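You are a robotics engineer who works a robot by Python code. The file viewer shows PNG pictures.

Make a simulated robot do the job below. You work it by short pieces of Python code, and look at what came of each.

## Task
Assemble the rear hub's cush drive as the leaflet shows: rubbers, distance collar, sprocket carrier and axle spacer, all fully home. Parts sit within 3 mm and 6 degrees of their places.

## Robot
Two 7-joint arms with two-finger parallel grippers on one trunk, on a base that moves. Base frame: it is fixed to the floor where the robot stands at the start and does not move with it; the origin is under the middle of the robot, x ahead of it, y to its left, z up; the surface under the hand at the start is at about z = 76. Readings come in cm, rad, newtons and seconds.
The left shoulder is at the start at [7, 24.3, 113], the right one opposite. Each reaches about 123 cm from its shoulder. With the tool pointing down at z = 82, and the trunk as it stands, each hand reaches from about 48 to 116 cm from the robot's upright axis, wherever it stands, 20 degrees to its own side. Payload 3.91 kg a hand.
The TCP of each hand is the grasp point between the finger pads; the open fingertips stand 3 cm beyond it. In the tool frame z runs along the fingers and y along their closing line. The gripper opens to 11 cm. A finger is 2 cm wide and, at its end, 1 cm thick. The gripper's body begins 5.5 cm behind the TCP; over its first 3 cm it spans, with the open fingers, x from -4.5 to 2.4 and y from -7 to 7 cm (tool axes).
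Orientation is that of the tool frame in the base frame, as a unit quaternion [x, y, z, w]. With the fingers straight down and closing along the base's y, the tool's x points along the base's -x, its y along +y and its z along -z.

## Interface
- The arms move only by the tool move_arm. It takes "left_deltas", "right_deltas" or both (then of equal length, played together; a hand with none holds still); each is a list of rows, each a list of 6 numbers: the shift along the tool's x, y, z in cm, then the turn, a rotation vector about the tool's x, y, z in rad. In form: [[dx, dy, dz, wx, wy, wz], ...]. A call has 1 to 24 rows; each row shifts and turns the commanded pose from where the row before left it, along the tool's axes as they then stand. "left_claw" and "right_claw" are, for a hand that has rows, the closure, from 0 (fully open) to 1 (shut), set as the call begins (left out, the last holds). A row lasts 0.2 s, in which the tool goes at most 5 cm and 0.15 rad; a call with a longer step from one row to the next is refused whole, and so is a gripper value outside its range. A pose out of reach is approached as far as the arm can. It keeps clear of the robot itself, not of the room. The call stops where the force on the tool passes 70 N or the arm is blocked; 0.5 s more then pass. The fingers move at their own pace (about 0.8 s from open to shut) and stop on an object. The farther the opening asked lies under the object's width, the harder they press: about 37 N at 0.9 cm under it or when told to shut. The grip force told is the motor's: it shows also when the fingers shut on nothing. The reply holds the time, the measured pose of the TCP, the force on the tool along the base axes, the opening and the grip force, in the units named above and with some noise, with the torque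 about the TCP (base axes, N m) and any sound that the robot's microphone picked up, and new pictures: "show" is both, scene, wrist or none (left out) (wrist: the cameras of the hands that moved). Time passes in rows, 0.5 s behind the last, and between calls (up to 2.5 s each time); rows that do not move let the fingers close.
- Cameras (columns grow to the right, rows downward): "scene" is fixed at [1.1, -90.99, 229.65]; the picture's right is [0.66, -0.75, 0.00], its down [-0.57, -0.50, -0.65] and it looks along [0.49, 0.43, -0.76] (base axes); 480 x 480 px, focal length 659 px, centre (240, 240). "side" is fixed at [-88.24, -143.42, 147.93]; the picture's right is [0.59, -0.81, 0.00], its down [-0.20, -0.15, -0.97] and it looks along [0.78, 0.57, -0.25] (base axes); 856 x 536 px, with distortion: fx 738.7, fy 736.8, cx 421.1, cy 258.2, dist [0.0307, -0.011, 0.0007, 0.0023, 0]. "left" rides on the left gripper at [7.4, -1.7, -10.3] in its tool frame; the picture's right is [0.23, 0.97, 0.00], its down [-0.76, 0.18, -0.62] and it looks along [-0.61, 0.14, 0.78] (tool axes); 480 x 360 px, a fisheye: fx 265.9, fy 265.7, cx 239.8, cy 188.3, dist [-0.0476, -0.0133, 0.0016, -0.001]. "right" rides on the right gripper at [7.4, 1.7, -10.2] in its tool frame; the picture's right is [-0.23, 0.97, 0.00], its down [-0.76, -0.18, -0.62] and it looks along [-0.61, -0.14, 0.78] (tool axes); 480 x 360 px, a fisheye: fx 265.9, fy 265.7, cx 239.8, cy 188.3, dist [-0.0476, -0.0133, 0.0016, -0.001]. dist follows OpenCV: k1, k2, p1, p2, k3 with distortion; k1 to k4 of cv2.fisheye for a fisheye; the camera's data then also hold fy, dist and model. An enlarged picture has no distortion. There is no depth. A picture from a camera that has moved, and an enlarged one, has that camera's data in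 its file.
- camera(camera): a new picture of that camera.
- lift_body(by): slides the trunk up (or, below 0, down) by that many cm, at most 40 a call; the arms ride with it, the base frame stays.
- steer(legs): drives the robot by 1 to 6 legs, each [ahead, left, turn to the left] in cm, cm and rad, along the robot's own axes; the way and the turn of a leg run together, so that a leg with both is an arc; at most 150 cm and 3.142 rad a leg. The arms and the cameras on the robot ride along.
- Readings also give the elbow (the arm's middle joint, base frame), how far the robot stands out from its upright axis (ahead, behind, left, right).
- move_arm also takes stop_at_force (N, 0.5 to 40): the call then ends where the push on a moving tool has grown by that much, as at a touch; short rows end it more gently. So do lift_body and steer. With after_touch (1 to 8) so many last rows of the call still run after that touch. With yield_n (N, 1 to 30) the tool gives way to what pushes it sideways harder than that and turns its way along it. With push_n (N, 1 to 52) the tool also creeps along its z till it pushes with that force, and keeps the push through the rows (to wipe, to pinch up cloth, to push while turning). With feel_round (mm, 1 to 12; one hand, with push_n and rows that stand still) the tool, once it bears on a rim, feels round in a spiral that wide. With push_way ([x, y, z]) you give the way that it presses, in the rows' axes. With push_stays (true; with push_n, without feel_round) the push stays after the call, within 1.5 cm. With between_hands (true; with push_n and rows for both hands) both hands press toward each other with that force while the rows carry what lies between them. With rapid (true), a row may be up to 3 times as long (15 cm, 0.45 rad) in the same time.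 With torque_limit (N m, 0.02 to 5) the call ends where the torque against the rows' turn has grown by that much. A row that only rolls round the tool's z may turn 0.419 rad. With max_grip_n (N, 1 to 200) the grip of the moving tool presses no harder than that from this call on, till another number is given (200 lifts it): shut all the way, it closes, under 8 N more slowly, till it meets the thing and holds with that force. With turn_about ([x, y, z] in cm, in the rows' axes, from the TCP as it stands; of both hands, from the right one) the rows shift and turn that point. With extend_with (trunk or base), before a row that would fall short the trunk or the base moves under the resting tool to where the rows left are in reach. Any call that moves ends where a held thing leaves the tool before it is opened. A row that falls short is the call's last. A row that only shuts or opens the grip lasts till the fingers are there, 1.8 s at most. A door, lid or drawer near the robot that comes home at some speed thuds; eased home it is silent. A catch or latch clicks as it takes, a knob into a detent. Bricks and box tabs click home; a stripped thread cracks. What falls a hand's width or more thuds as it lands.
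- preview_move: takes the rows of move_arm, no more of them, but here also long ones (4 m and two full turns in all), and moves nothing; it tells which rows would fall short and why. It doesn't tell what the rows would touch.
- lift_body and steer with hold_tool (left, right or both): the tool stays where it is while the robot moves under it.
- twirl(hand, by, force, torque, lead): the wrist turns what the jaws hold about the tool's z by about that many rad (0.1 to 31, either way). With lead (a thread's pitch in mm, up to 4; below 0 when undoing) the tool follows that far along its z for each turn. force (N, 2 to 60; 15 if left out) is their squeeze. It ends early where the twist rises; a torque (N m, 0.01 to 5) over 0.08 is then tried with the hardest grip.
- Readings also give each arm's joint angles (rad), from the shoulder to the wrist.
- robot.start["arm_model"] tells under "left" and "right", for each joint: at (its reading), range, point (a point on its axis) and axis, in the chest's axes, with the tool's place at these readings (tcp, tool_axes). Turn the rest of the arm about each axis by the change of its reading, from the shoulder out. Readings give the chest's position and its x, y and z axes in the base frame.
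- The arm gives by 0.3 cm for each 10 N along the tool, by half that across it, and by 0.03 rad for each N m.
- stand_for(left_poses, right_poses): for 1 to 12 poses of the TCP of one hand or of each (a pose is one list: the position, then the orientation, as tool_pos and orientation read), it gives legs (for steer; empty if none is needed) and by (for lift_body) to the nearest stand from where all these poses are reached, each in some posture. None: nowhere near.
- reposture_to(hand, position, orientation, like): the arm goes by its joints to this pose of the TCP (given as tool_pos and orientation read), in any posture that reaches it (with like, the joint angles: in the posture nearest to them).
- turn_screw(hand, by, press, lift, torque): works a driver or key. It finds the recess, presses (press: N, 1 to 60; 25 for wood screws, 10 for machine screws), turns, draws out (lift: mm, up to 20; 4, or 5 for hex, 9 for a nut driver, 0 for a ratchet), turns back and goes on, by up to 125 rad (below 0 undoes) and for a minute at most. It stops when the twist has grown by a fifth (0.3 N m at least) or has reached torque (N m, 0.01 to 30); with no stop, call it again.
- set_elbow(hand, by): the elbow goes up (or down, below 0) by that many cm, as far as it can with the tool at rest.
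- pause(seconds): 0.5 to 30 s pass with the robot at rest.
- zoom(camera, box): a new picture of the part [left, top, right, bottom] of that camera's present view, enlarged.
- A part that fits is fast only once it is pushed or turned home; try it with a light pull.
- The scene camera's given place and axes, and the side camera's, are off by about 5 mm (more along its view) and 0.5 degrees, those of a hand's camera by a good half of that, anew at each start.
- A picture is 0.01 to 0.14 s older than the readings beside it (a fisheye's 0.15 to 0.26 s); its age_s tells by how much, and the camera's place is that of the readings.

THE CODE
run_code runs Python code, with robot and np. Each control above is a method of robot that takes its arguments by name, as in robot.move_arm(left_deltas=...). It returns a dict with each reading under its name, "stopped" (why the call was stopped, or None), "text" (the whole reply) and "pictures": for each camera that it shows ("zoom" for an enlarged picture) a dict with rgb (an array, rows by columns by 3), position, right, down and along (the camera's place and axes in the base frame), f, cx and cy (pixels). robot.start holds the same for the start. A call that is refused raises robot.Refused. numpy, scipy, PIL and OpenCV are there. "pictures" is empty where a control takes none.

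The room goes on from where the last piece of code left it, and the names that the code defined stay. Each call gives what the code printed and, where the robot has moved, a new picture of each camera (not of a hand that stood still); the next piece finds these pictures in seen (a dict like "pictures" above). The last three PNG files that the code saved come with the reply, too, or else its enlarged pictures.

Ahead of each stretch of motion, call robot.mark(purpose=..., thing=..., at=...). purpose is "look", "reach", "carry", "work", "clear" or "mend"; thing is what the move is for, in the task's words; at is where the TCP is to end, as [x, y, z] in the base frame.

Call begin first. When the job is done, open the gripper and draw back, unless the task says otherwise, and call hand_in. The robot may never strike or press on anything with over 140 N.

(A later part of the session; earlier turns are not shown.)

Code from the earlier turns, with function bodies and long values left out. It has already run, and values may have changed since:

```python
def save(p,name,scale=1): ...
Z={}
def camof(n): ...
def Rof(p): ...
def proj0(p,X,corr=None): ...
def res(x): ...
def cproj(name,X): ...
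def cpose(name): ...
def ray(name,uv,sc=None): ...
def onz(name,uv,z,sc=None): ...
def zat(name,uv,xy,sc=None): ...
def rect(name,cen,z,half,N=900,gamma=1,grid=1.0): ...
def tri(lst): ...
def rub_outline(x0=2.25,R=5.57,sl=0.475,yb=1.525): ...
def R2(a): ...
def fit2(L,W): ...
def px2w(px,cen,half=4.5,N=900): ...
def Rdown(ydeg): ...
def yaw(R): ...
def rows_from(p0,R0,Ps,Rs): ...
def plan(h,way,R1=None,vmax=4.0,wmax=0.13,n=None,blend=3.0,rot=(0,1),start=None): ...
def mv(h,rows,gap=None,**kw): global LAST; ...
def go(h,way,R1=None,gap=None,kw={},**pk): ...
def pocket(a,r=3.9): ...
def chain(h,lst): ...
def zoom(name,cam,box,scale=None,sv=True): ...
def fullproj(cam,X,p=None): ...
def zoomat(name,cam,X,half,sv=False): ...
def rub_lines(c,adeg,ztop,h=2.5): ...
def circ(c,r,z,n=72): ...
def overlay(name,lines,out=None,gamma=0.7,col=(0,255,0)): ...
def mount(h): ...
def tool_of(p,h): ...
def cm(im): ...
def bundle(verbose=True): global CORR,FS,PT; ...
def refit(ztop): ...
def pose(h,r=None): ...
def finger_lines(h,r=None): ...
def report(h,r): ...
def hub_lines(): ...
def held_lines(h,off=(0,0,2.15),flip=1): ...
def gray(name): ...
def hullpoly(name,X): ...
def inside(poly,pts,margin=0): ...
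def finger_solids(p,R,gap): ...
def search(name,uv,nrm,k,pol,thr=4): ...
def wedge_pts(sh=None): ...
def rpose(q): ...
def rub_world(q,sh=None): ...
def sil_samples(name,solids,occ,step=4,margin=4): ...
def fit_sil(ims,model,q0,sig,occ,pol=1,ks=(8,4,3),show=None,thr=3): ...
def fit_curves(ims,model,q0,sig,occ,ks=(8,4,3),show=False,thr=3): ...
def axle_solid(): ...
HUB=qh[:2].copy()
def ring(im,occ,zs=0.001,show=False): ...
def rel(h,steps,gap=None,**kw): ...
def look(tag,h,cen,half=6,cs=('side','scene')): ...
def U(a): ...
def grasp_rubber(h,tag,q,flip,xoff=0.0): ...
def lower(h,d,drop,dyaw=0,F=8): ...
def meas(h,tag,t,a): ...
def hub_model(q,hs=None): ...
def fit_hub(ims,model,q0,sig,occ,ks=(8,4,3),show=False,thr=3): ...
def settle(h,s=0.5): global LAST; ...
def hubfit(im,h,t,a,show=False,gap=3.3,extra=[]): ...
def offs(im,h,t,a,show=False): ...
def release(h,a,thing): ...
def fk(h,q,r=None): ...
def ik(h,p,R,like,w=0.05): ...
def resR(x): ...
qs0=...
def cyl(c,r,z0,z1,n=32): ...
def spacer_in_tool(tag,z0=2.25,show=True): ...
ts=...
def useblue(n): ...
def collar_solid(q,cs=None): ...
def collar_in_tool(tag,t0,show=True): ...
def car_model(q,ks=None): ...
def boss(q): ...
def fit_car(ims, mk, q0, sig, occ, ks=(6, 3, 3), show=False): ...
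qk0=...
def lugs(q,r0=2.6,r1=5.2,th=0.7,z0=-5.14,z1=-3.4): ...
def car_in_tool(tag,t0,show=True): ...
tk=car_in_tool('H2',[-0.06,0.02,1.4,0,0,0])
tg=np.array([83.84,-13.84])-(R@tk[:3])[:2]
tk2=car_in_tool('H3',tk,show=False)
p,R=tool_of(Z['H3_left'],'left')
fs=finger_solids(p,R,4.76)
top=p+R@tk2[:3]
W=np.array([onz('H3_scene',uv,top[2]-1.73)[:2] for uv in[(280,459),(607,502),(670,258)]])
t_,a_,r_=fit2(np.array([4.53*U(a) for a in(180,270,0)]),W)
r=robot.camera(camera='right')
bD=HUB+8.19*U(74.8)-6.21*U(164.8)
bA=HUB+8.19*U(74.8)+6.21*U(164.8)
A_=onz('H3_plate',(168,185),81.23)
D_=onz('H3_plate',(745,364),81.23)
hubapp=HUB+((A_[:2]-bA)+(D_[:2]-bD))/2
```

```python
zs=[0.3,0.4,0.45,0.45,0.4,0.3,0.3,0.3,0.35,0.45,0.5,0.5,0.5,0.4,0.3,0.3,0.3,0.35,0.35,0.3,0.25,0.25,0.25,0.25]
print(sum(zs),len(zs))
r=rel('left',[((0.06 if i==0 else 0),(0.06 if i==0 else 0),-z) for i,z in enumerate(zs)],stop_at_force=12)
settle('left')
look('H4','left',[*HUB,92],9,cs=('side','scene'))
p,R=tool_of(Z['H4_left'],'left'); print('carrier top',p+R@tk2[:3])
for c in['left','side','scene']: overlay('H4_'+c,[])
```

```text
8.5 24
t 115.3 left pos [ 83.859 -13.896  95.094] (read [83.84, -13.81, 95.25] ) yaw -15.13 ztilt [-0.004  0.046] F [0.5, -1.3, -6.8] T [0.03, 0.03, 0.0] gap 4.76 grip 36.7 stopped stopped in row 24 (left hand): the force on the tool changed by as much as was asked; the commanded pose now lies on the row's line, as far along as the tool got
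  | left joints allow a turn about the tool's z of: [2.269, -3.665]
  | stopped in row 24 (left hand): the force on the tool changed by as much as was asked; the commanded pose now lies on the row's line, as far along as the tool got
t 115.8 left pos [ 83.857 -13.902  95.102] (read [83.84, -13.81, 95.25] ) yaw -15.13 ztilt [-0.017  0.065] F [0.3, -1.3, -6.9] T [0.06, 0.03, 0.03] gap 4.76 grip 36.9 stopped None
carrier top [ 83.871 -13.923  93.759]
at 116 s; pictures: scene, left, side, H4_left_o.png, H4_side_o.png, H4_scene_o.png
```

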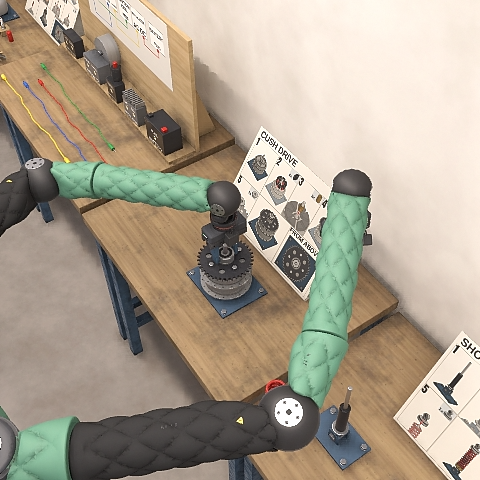

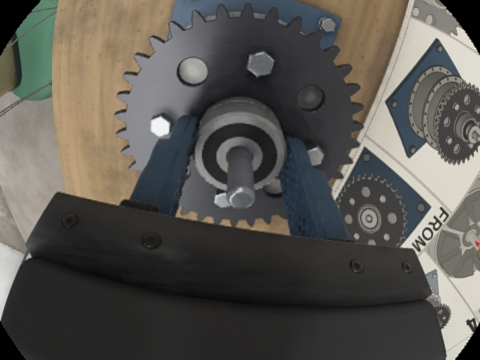

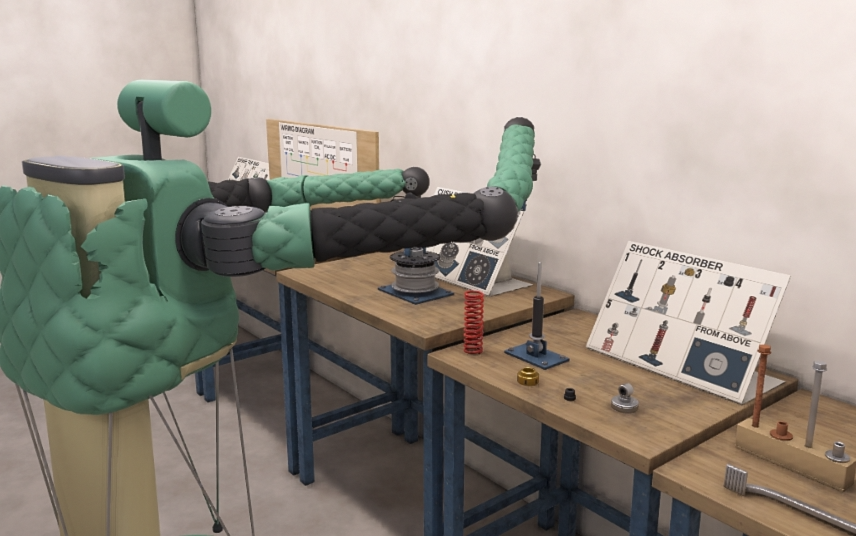

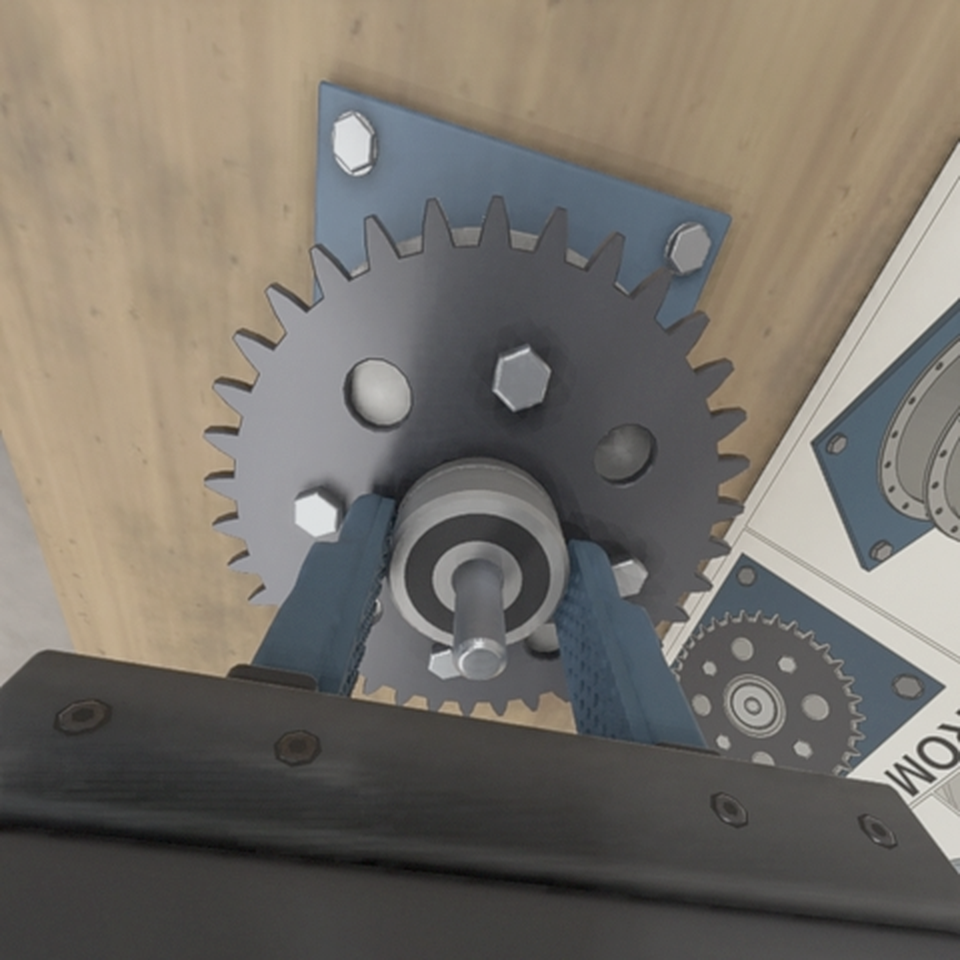

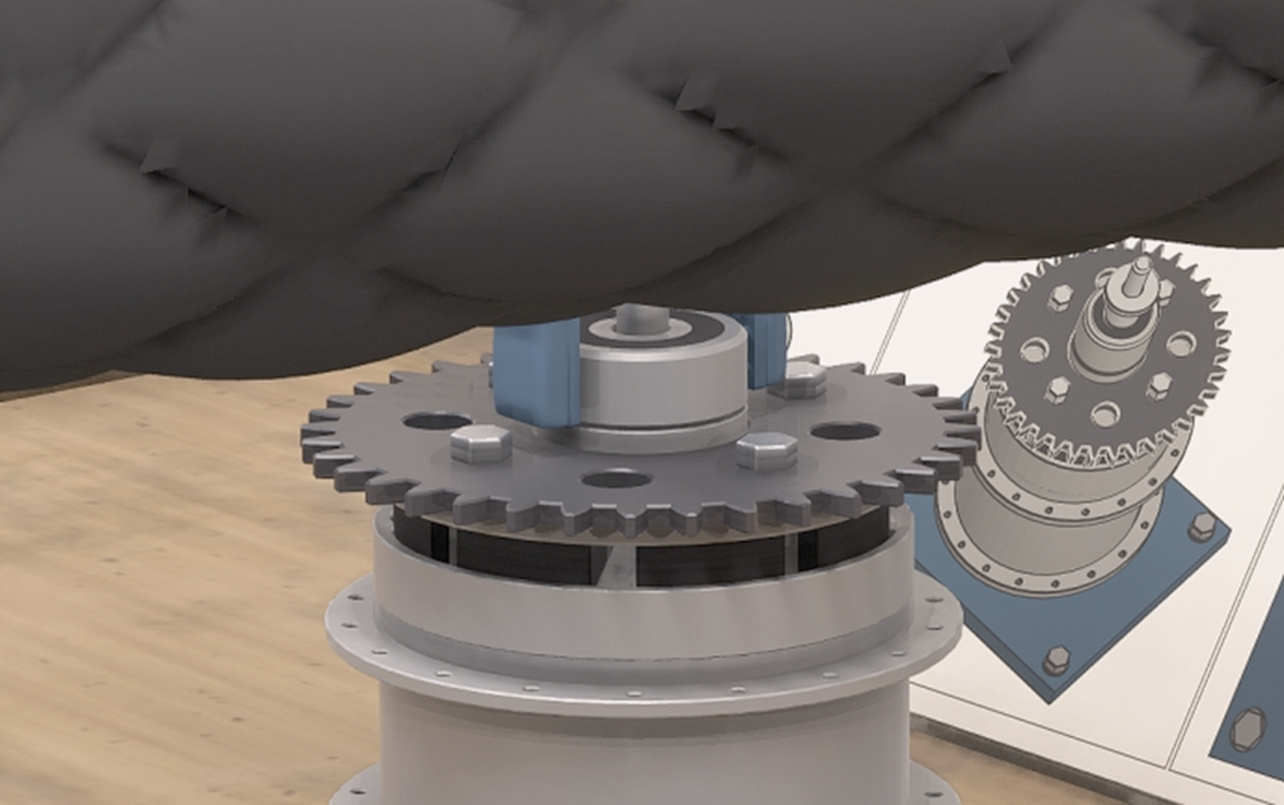

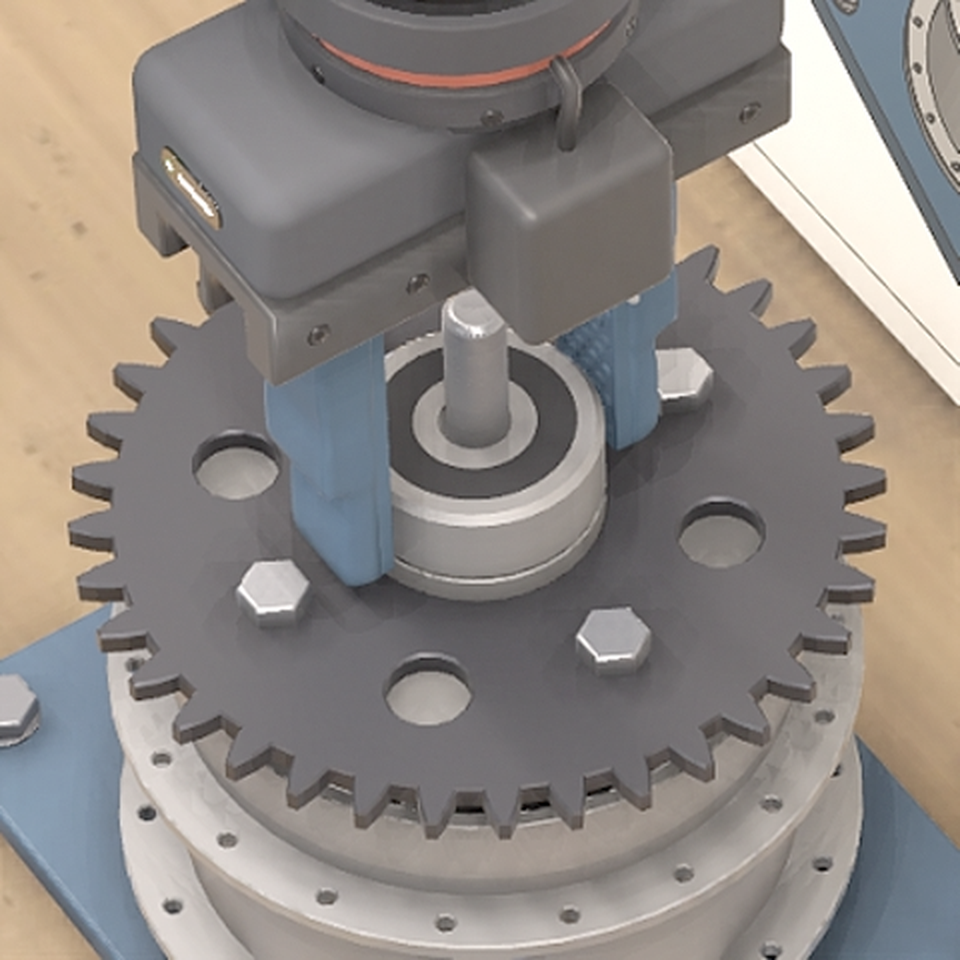

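```python
fs=finger_solids(p,R,4.76)
qf=fit_car(['H4_scene','H4_side'],lambda q:car_model([*q,0,0]),[*HUB,93.76,-15.2],[.05,.05,.3,1],fs+[axle_solid()],ks=(6,3,3))
print('rel hub',qf[:2]-HUB,'lug bottom',qf[2]-(qk0[2]-79.95),'underside',qf[2]-(qk0[2]-81.65))
zoomat('H4_gap','side',[*(HUB+5*U(215)),90],4.0)
overlay('H4_gap',[circ(HUB,5.57,90.3)[30:56],circ(HUB,5.8,qf[2]-3.4)[30:56]],gamma=0.45)
save((255*(Z['H4_gap']['rgb']/255.)**0.45).astype(np.uint8),'b.png',1.5)
for im,uvs in[('H1_hub',[(213,420),(320,497),(545,530),(632,540),(884,515),(1063,437)])]:
    for uv in uvs:
        c,d=ray(im,uv); w=c[:2]-HUB; A=d[:2]@d[:2]; B_=w@d[:2]; C=w@w-5.58**2; D=B_*B_-A*C
        print(uv,(c+d*(-B_-np.sqrt(max(D,0)))/A)[2],D>0)
```

```text
car [ 83.873 -13.734  93.715 -14.317] n [20, 27, 0, 13, 13, 16, 6, 19, 0, 24, 11, 24] med res px 0.27
rel hub [-0.031  0.047] lug bottom 88.6119613110887 underside 90.31196131108871
(213, 420) 90.34648479579366 False
(320, 497) 90.27281671915767 True
(545, 530) 90.28551590725303 True
(632, 540) 90.18308799426251 True
(884, 515) 90.22999652367379 True
(1063, 437) 90.19238650530781 True
at 116 s; pictures: H4_gap_o.png, b.png
```

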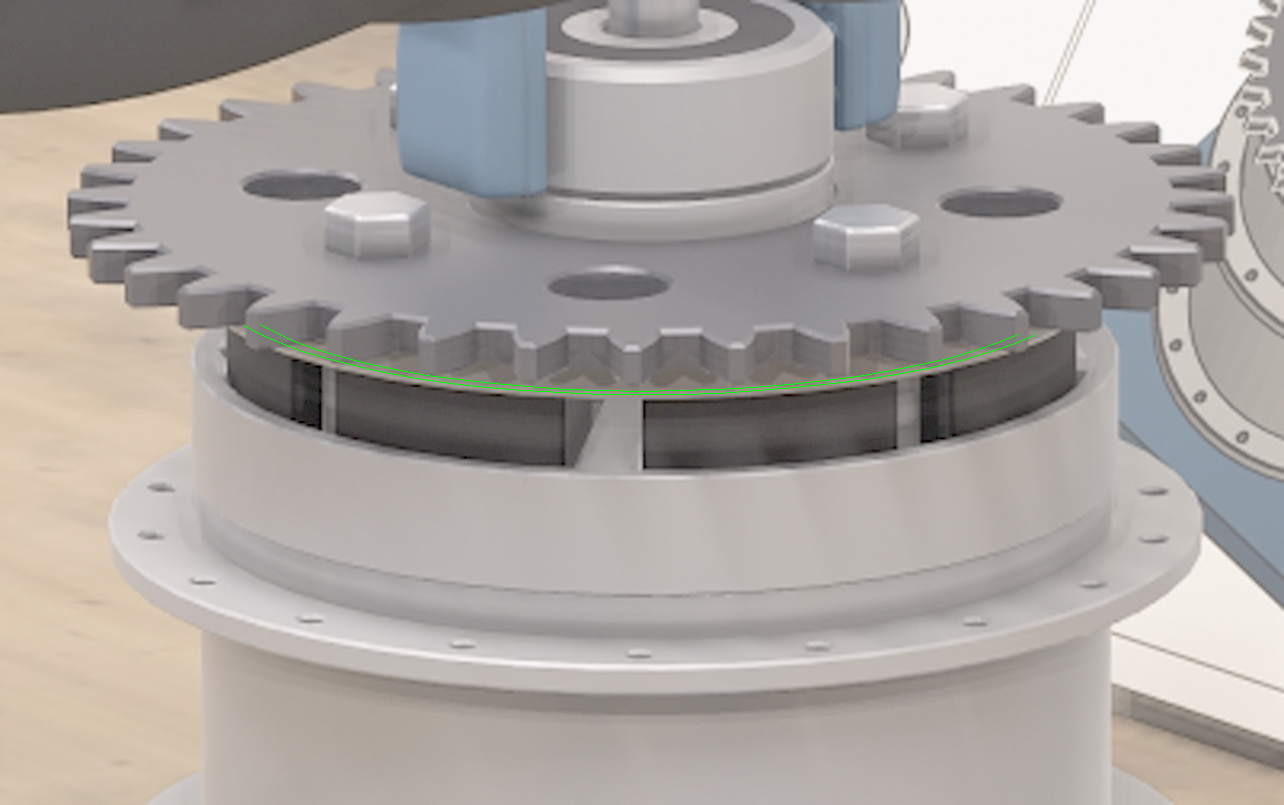

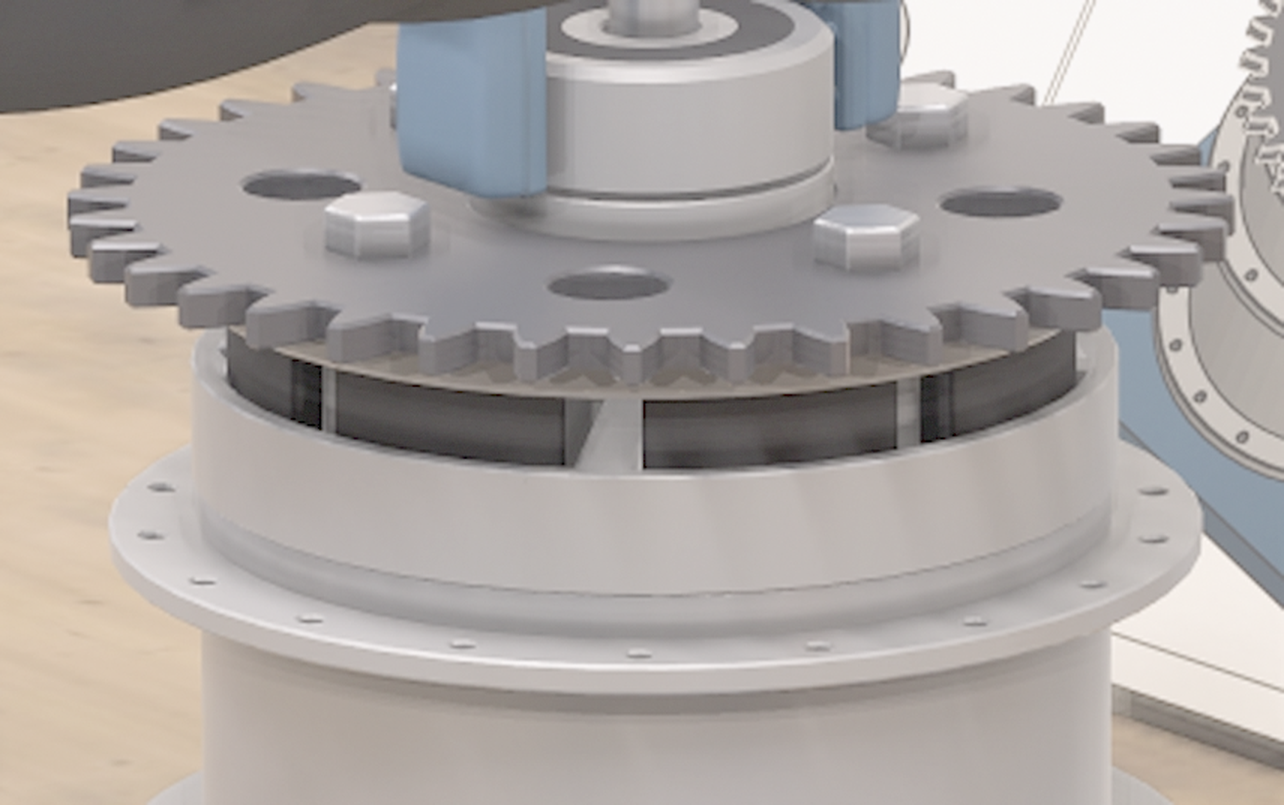

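```python
p,R=pose('left')
robot.mark(purpose='clear',thing='sprocket carrier',at=[86,14,106])
rows=[[0.]*6,[0.]*6]+plan('left',[[*p[:2],102.5],[86,14,106]],R,blend=3.5,vmax=4.2)
r=mv('left',rows,gap=6.6)
zoomat('I1_scene','scene',[*HUB,92],9); zoomat('I1_side','side',[*HUB,91],5.5)
qf=fit_car(['I1_scene','I1_side'],lambda q:car_model([*q,0,0]),[*HUB,93.72,-15.2],[.05,.05,.3,1],[cyl(HUB,0.6,93.7,96.85)],ks=(6,3,3))
for c in['side','scene']: overlay('I1_'+c,[])
```

```text
t 118.8 left pos [ 85.778  14.194 105.603] (read [85.76, 14.36, 105.61] ) yaw -15.19 ztilt [ 0.09 -0.18] F [0.0, 0.0, 0.3] T [-0.02, -0.01, 0.0] gap 6.58 grip 0.1 stopped None
  | left joints allow a turn about the tool's z of: [2.094, -3.84]
car [ 83.884 -13.742  93.704 -15.265] n [53, 37, 9, 16, 15, 16, 53, 39, 0, 24, 24, 24] med res px 0.40
at 119 s; pictures: scene, left, side, I1_side_o.png, I1_scene_o.png
```

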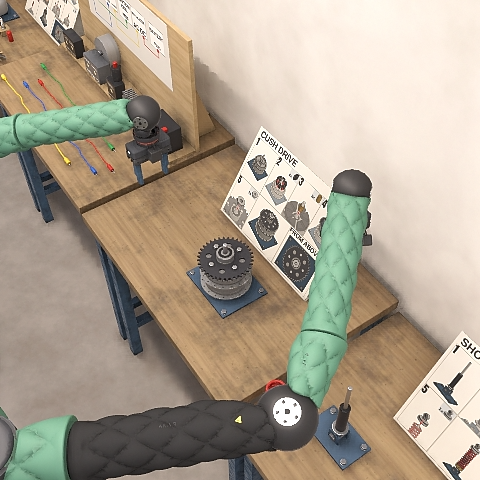

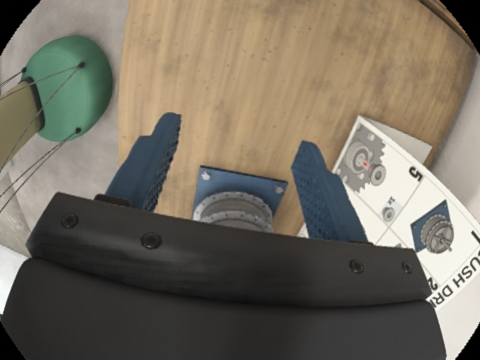

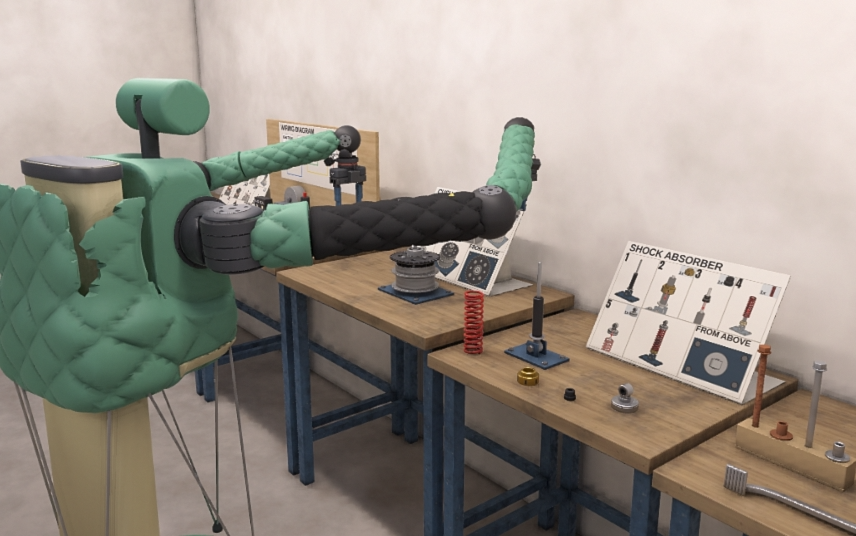

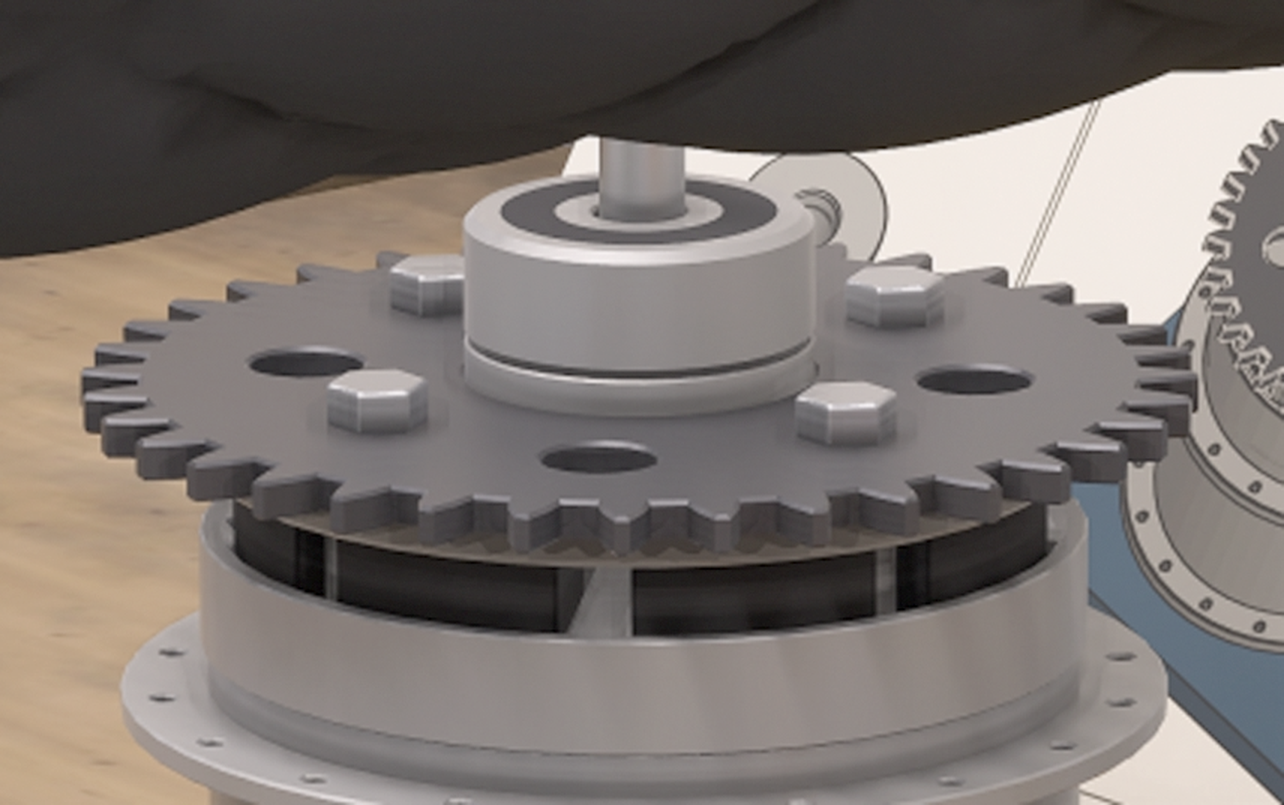

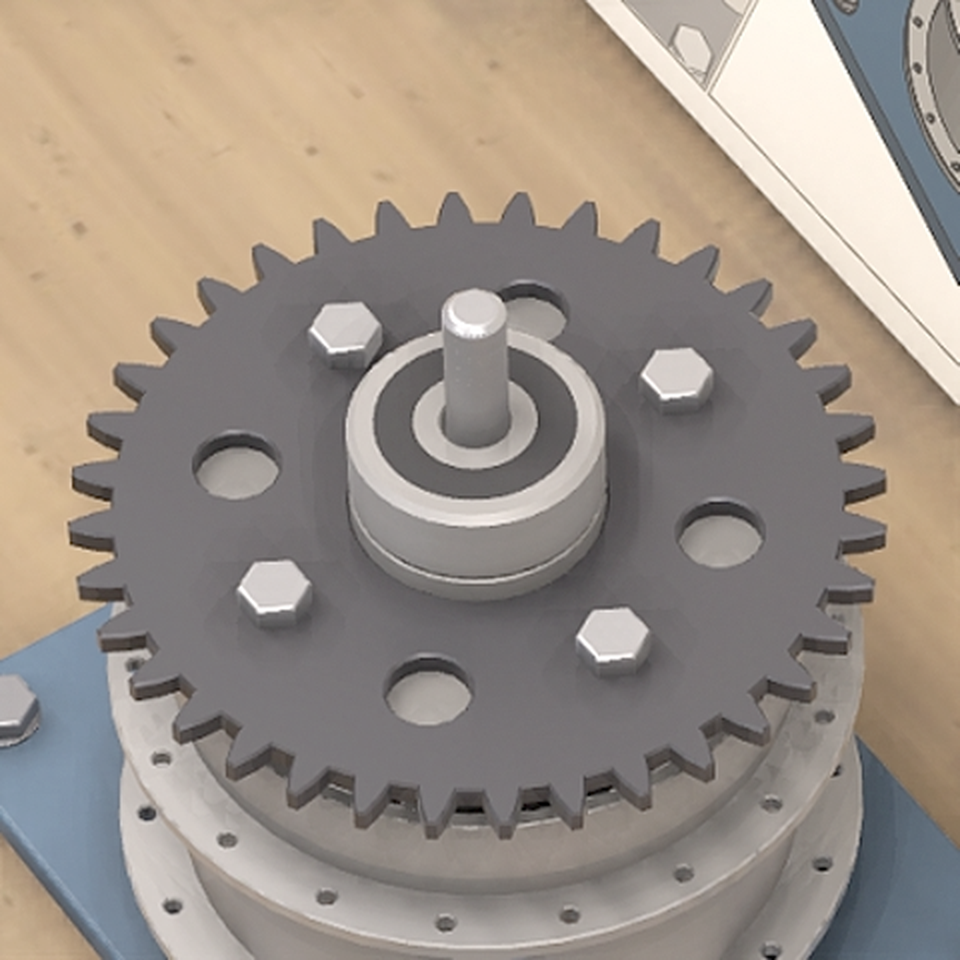

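```python
R=Rdown(164.8); tg=np.array([83.88,-13.75])-(R@ts[:3])[:2]
robot.mark(purpose='carry',thing='axle spacer',at=[*tg,97.6])
rows=plan('right',[[*tg,105],[*tg,101.4]],R,blend=3.0,vmax=3.8); pv=robot.preview_move(right_deltas=rows)['text']; print(pv)
if 'every row' in pv:
    r=mv('right',rows); settle('right')
    ts2=spacer_in_tool('J1s',ts[2],show=False)
    look('J1','right',[*HUB,94],8,cs=('scene',))
    p,R=tool_of(Z['J1_right'],'right'); sp_solid=(cyl((0,0),1.72,0,0.3)+ts2[:3])@R.T+p; sp2=(cyl((0,0),1.15,0,1.5)+ts2[:3])@R.T+p
    qh2=fit_car(['J1_right'],lambda q:car_model([*q,0,0]),[*HUB,93.8,-15.2],[.3,.3,.3,1],finger_solids(p,R,3.4)+[sp_solid,sp2,cyl(HUB,0.6,93.7,96.85)],ks=(9,4,3),show=True)
    bot=p+R@(ts2[:3]+[0,0,1.5]); print('spacer bottom rel carrier top',bot-qh2[:3],'carrier rel axle',qf[:2]-HUB)
    overlay('J1_scene',[])
```

```text
every row is in reach
t 122.0 right pos [ 83.988 -13.95  101.156] (read [84.14, -13.9, 101.05] ) yaw 164.81 ztilt [ 0.162 -0.124] F [0.2, 0.5, 0.0] T [0.05, 0.01, -0.01] gap 3.28 grip 21.9 stopped None
  | right joints allow a turn about the tool's z of: [3.316, -2.618]
t 122.5 right pos [ 83.981 -13.953 101.165] (read [84.13, -13.9, 101.06] ) yaw 164.81 ztilt [ 0.177 -0.139] F [0.2, 0.0, -0.9] T [-0.01, -0.01, 0.0] gap 3.28 grip 21.8 stopped None
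cfit [-0.094 -0.002  2.205  0.036  0.488] n [51, 63] med res px 0.26
car [ 83.784 -13.88   93.896 -15.138] n [38, 35, 0, 10, 24, 20] med res px 0.04
spacer bottom rel carrier top [0.235 0.008 3.563] carrier rel axle [-0.021  0.039]
at 123 s; pictures: scene, right, side, J1_right_o.png, J1_scene_o.png
```

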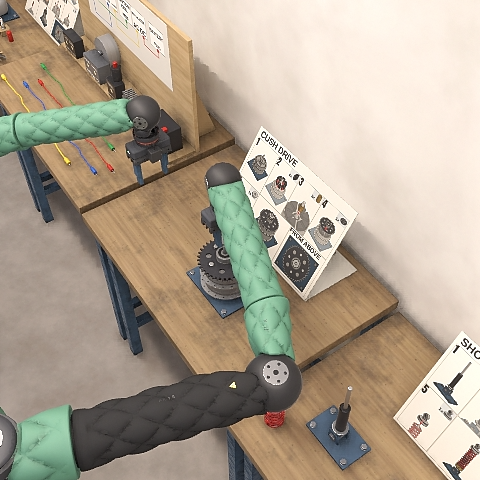

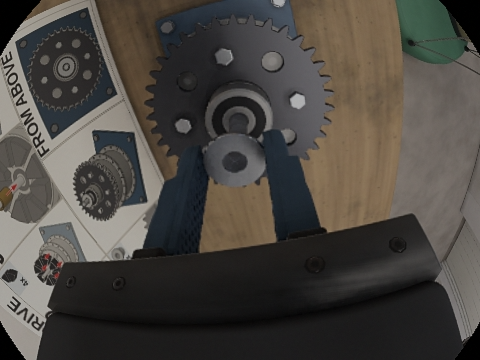

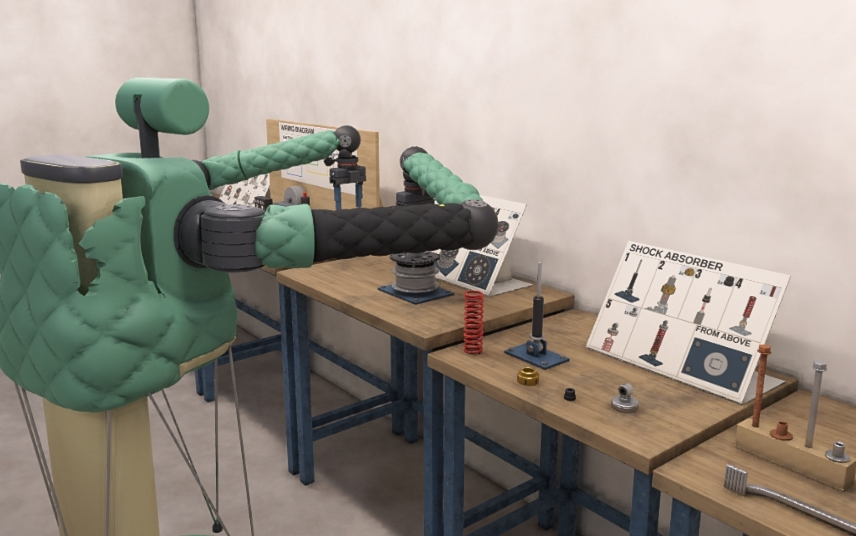

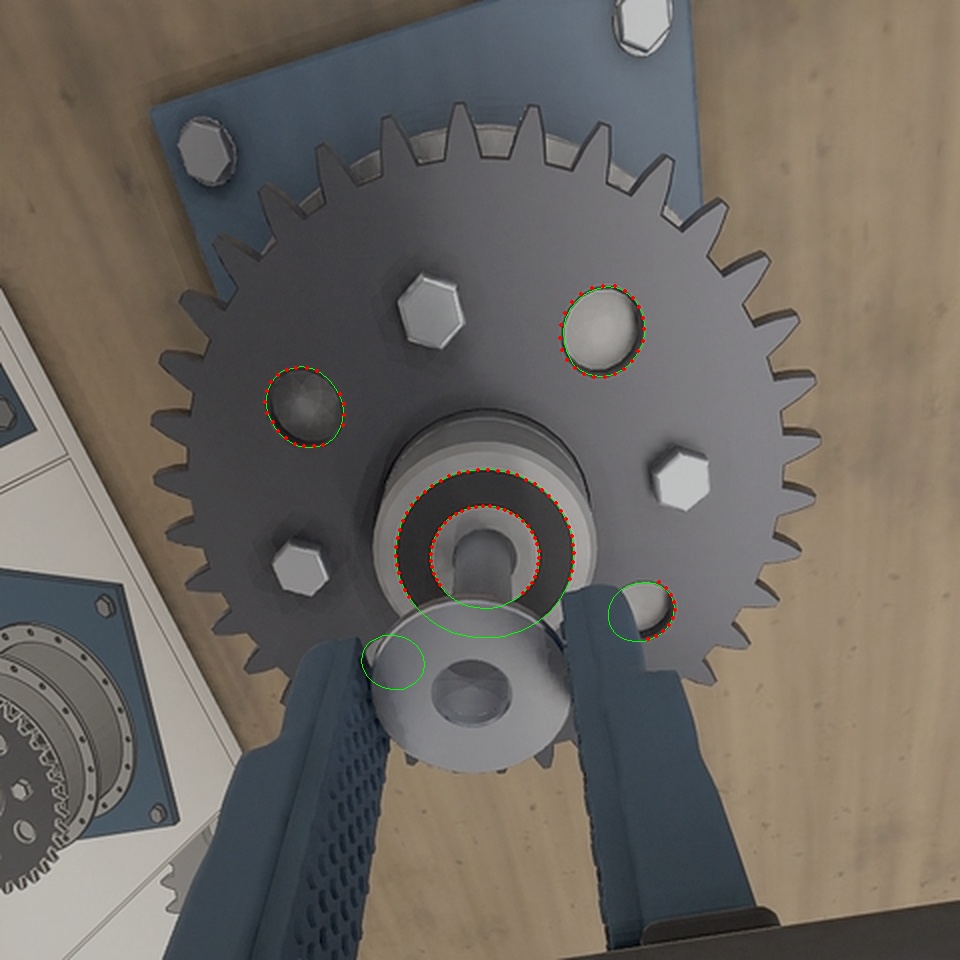

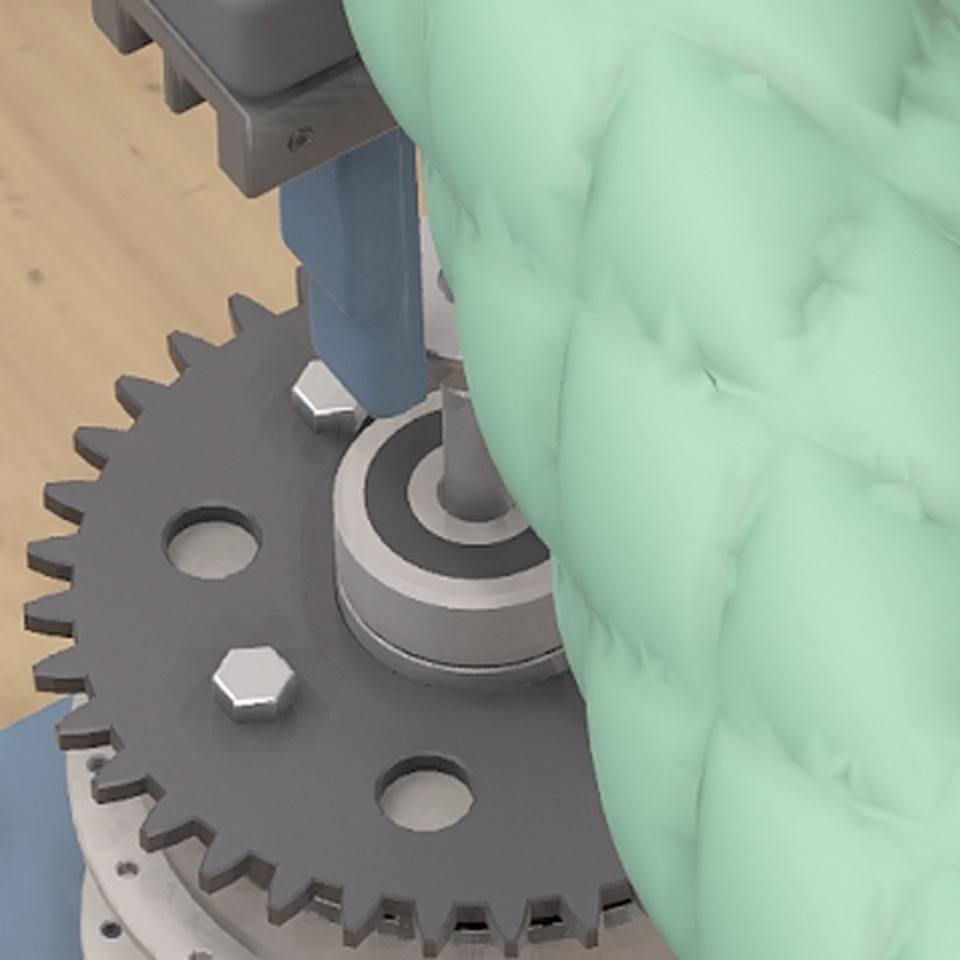

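```python
d=np.array([-0.17,-0.04]); zs=[0,0,0.15,0.2,0.25,0.3,0.4,0.45,0.45,0.45,0.4,0.3,0.25,0.2,0.2]; w=[0.6,0.4]+[0]*(len(zs)-2); print(sum(zs))
r=rel('right',[(*(d*a),-z) for a,z in zip(w,zs)],stop_at_force=7)
settle('right')
ts3=spacer_in_tool('J2s',ts[2],show=False)
look('J2','right',[*HUB,94],6,cs=('scene','side'))
p,R=tool_of(Z['J2_right'],'right'); print('spacer top',p+R@ts3[:3])
for c in['right','side','scene']: overlay('J2_'+c,[])
```

```text
4.0
t 126.3 right pos [ 83.832 -13.87   97.662] (read [83.9, -13.81, 97.56] ) yaw 164.70 ztilt [ 0.233 -0.199] F [-0.1, -0.8, 3.0] T [-0.07, -0.05, -0.02] gap 3.28 grip 21.3 stopped stopped in row 15 (right hand): the force on the tool changed by as much as was asked; the commanded pose now lies on the row's line, as far along as the tool got
  | right joints allow a turn about the tool's z of: [3.316, -2.618]
  | stopped in row 15 (right hand): the force on the tool changed by as much as was asked; the commanded pose now lies on the row's line, as far along as the tool got
t 126.8 right pos [ 83.827 -13.869  97.664] (read [83.9, -13.81, 97.56] ) yaw 164.71 ztilt [ 0.261 -0.193] F [1.6, -0.5, 2.4] T [0.01, -0.05, -0.01] gap 3.28 grip 21.4 stopped None
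cfit [-0.008  0.022  2.155  0.512 -2.736] n [49, 38] med res px 0.33
spacer top [ 83.817 -13.862  95.509]
at 127 s; pictures: scene, right, side, J2_right_o.png, J2_side_o.png, J2_scene_o.png
```

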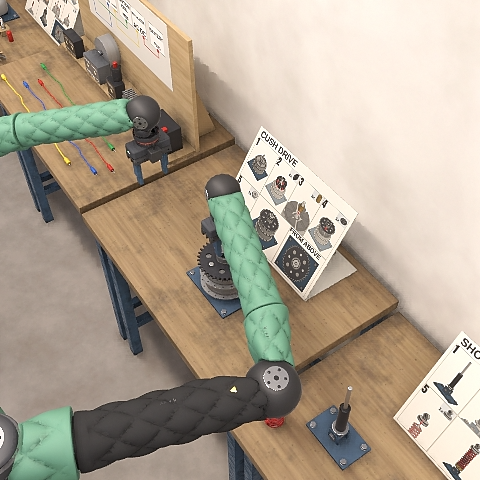

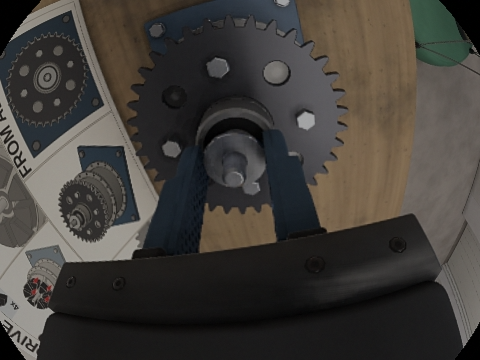

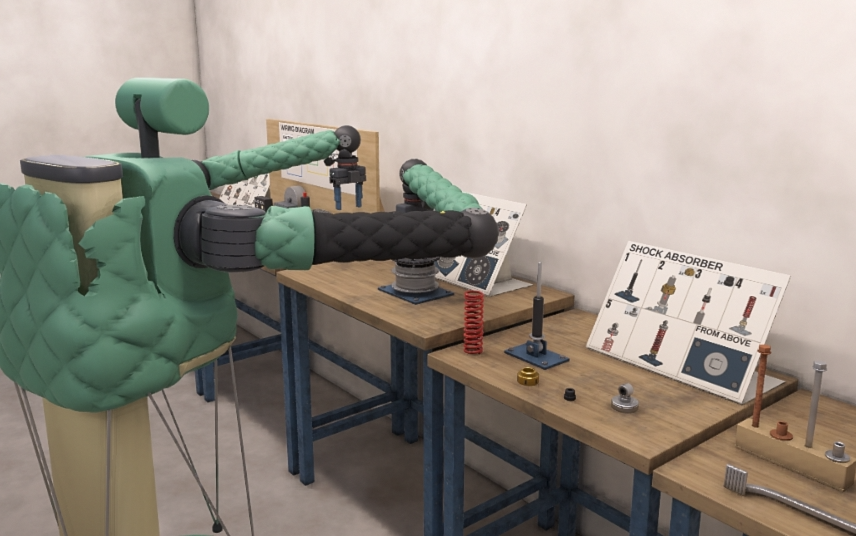

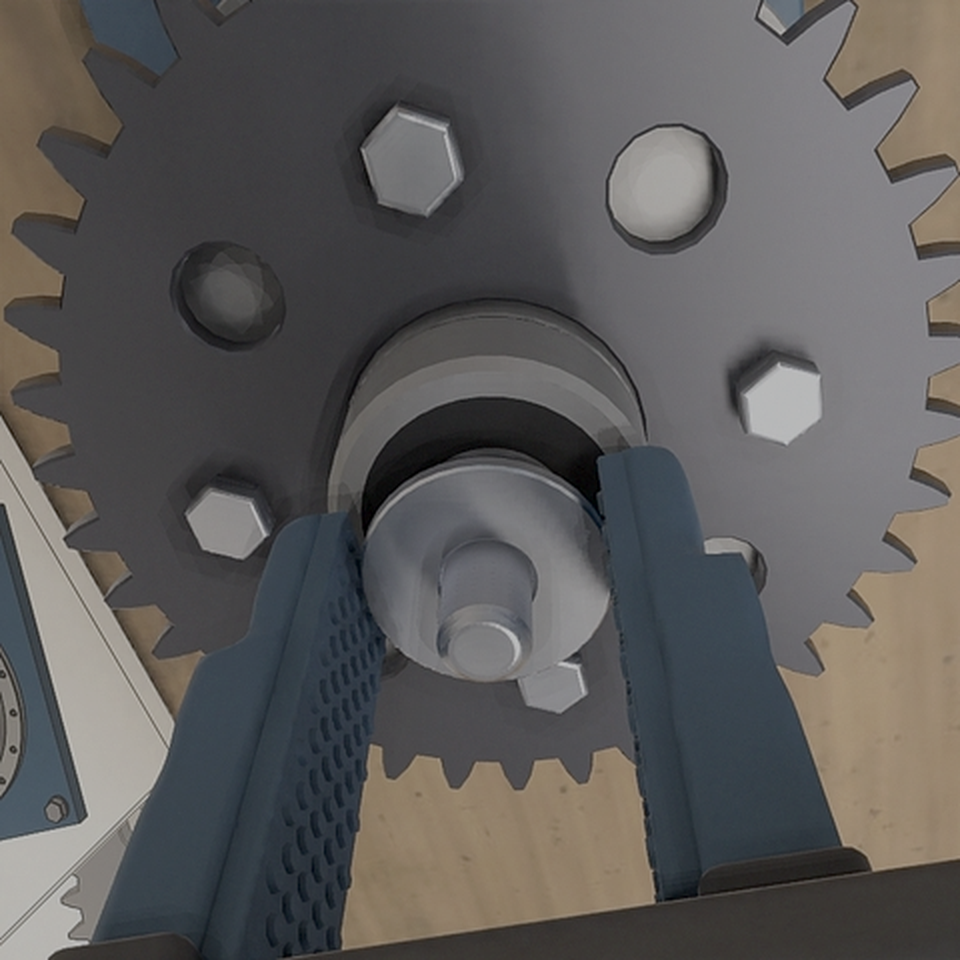

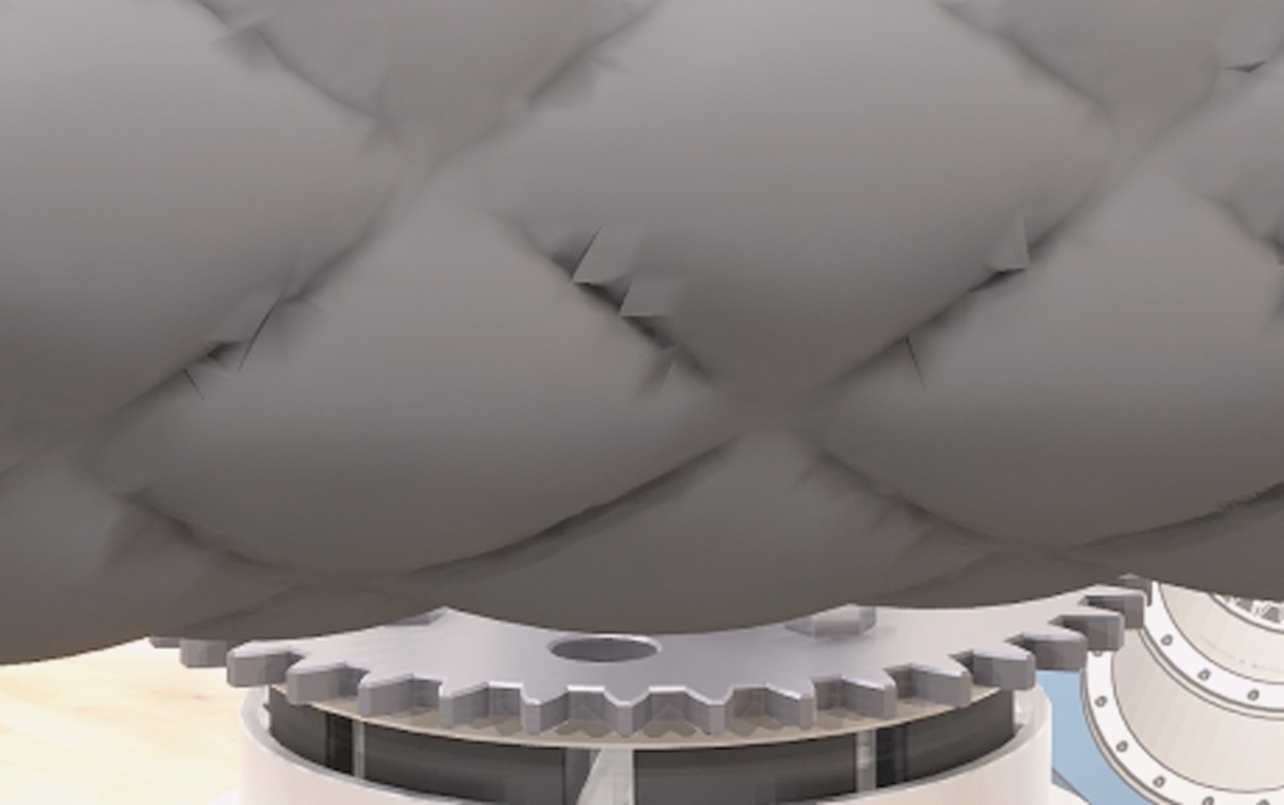

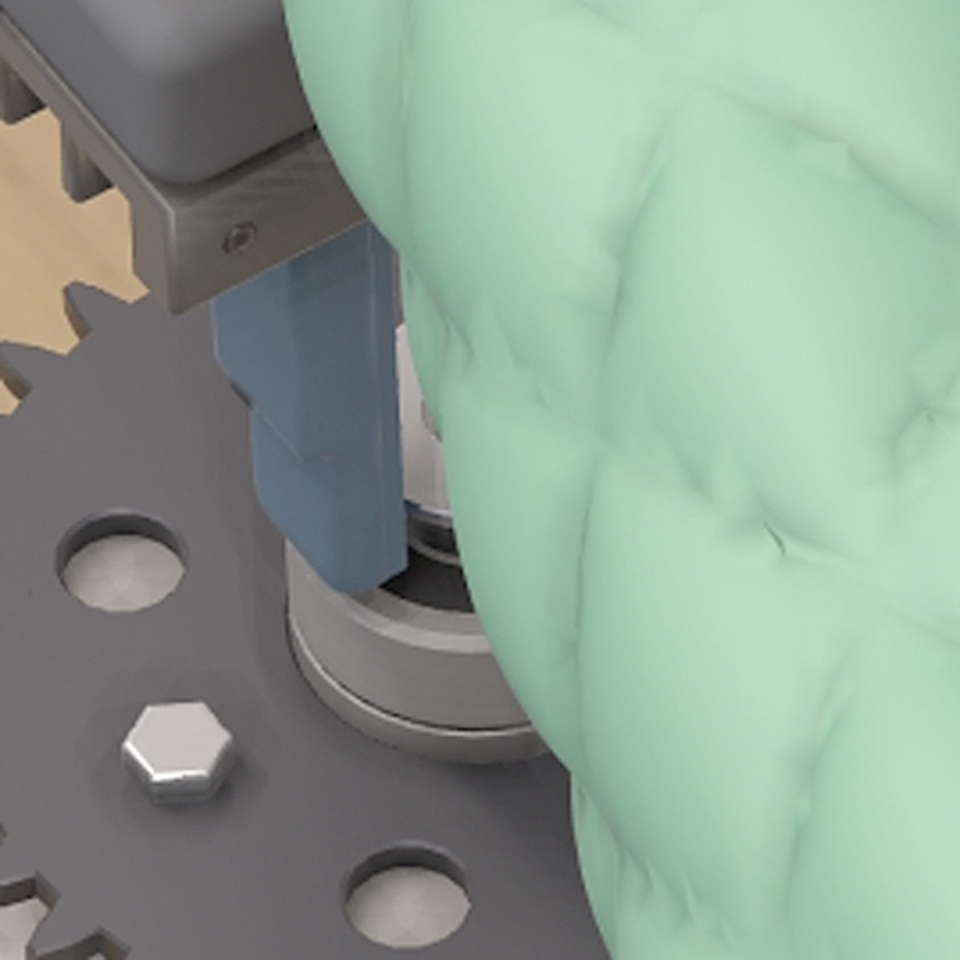

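```python
p,R=pose('right')
robot.mark(purpose='clear',thing='axle spacer',at=[90,-43,114])
rows=[[0.]*6,[0.]*6]+plan('right',[[*p[:2],105],[90,-43,114]],R,blend=4.0,vmax=4.2); pv=robot.preview_move(right_deltas=rows)['text']; print(pv)
if 'every row' in pv:
    r=mv('right',rows,gap=11); settle('right')
    zoomat('K1_scene','scene',[*HUB,92],9); zoomat('K1_side','side',[*HUB,92],5.8)
    spq=[*HUB,95.2]
    qf2=fit_car(['K1_scene','K1_side'],lambda q:car_model([*q,0,0]),[*HUB,93.72,-15.2],[.05,.05,.3,1],[cyl(HUB,0.6,93.7,96.85),cyl(HUB,1.72,94.9,95.25),cyl(HUB,1.15,93.7,95)],ks=(6,3,3))
    qs2=fit_curves(['K1_scene','K1_side'],lambda q:[(circ(q[:2],1.707,q[2]),0)],spq,[.05,.05,.3],[cyl(HUB,0.6,95.2,96.85)],ks=(6,3,2))
    print('spacer top above carrier top',qs2[2]-qf2[2],'on the bench it was',qs0[2]-79.9)
    for c in['side','scene']: overlay('K1_'+c,[],gamma=0.8)
```

```text
every row is in reach
t 131.1 right pos [ 90.09  -42.963 113.499] (read [90.18, -43.0, 113.58] ) yaw 164.66 ztilt [ 0.08  -0.309] F [-1.2, -0.2, -0.2] T [0.03, -0.02, 0.02] gap 10.95 grip 0.0 stopped None
  | right joints allow a turn about the tool's z of: [3.84, -2.094]
t 131.6 right pos [ 90.09  -42.962 113.489] (read [90.18, -43.01, 113.58] ) yaw 164.65 ztilt [ 0.075 -0.306] F [0.3, 0.4, 0.2] T [0.01, -0.01, -0.03] gap 10.95 grip 0.1 stopped None
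car [ 83.857 -13.769  93.713 -15.09 ] n [35, 0, 9, 16, 15, 15, 47, 0, 0, 24, 24, 24] med res px 0.56
cfit [ 83.936 -13.735  95.271] n [63, 63] med res px 0.27
spacer top above carrier top 1.5577671931407195 on the bench it was 1.4464244408661102
at 132 s; pictures: scene, right, side, K1_side_o.png, K1_scene_o.png
```

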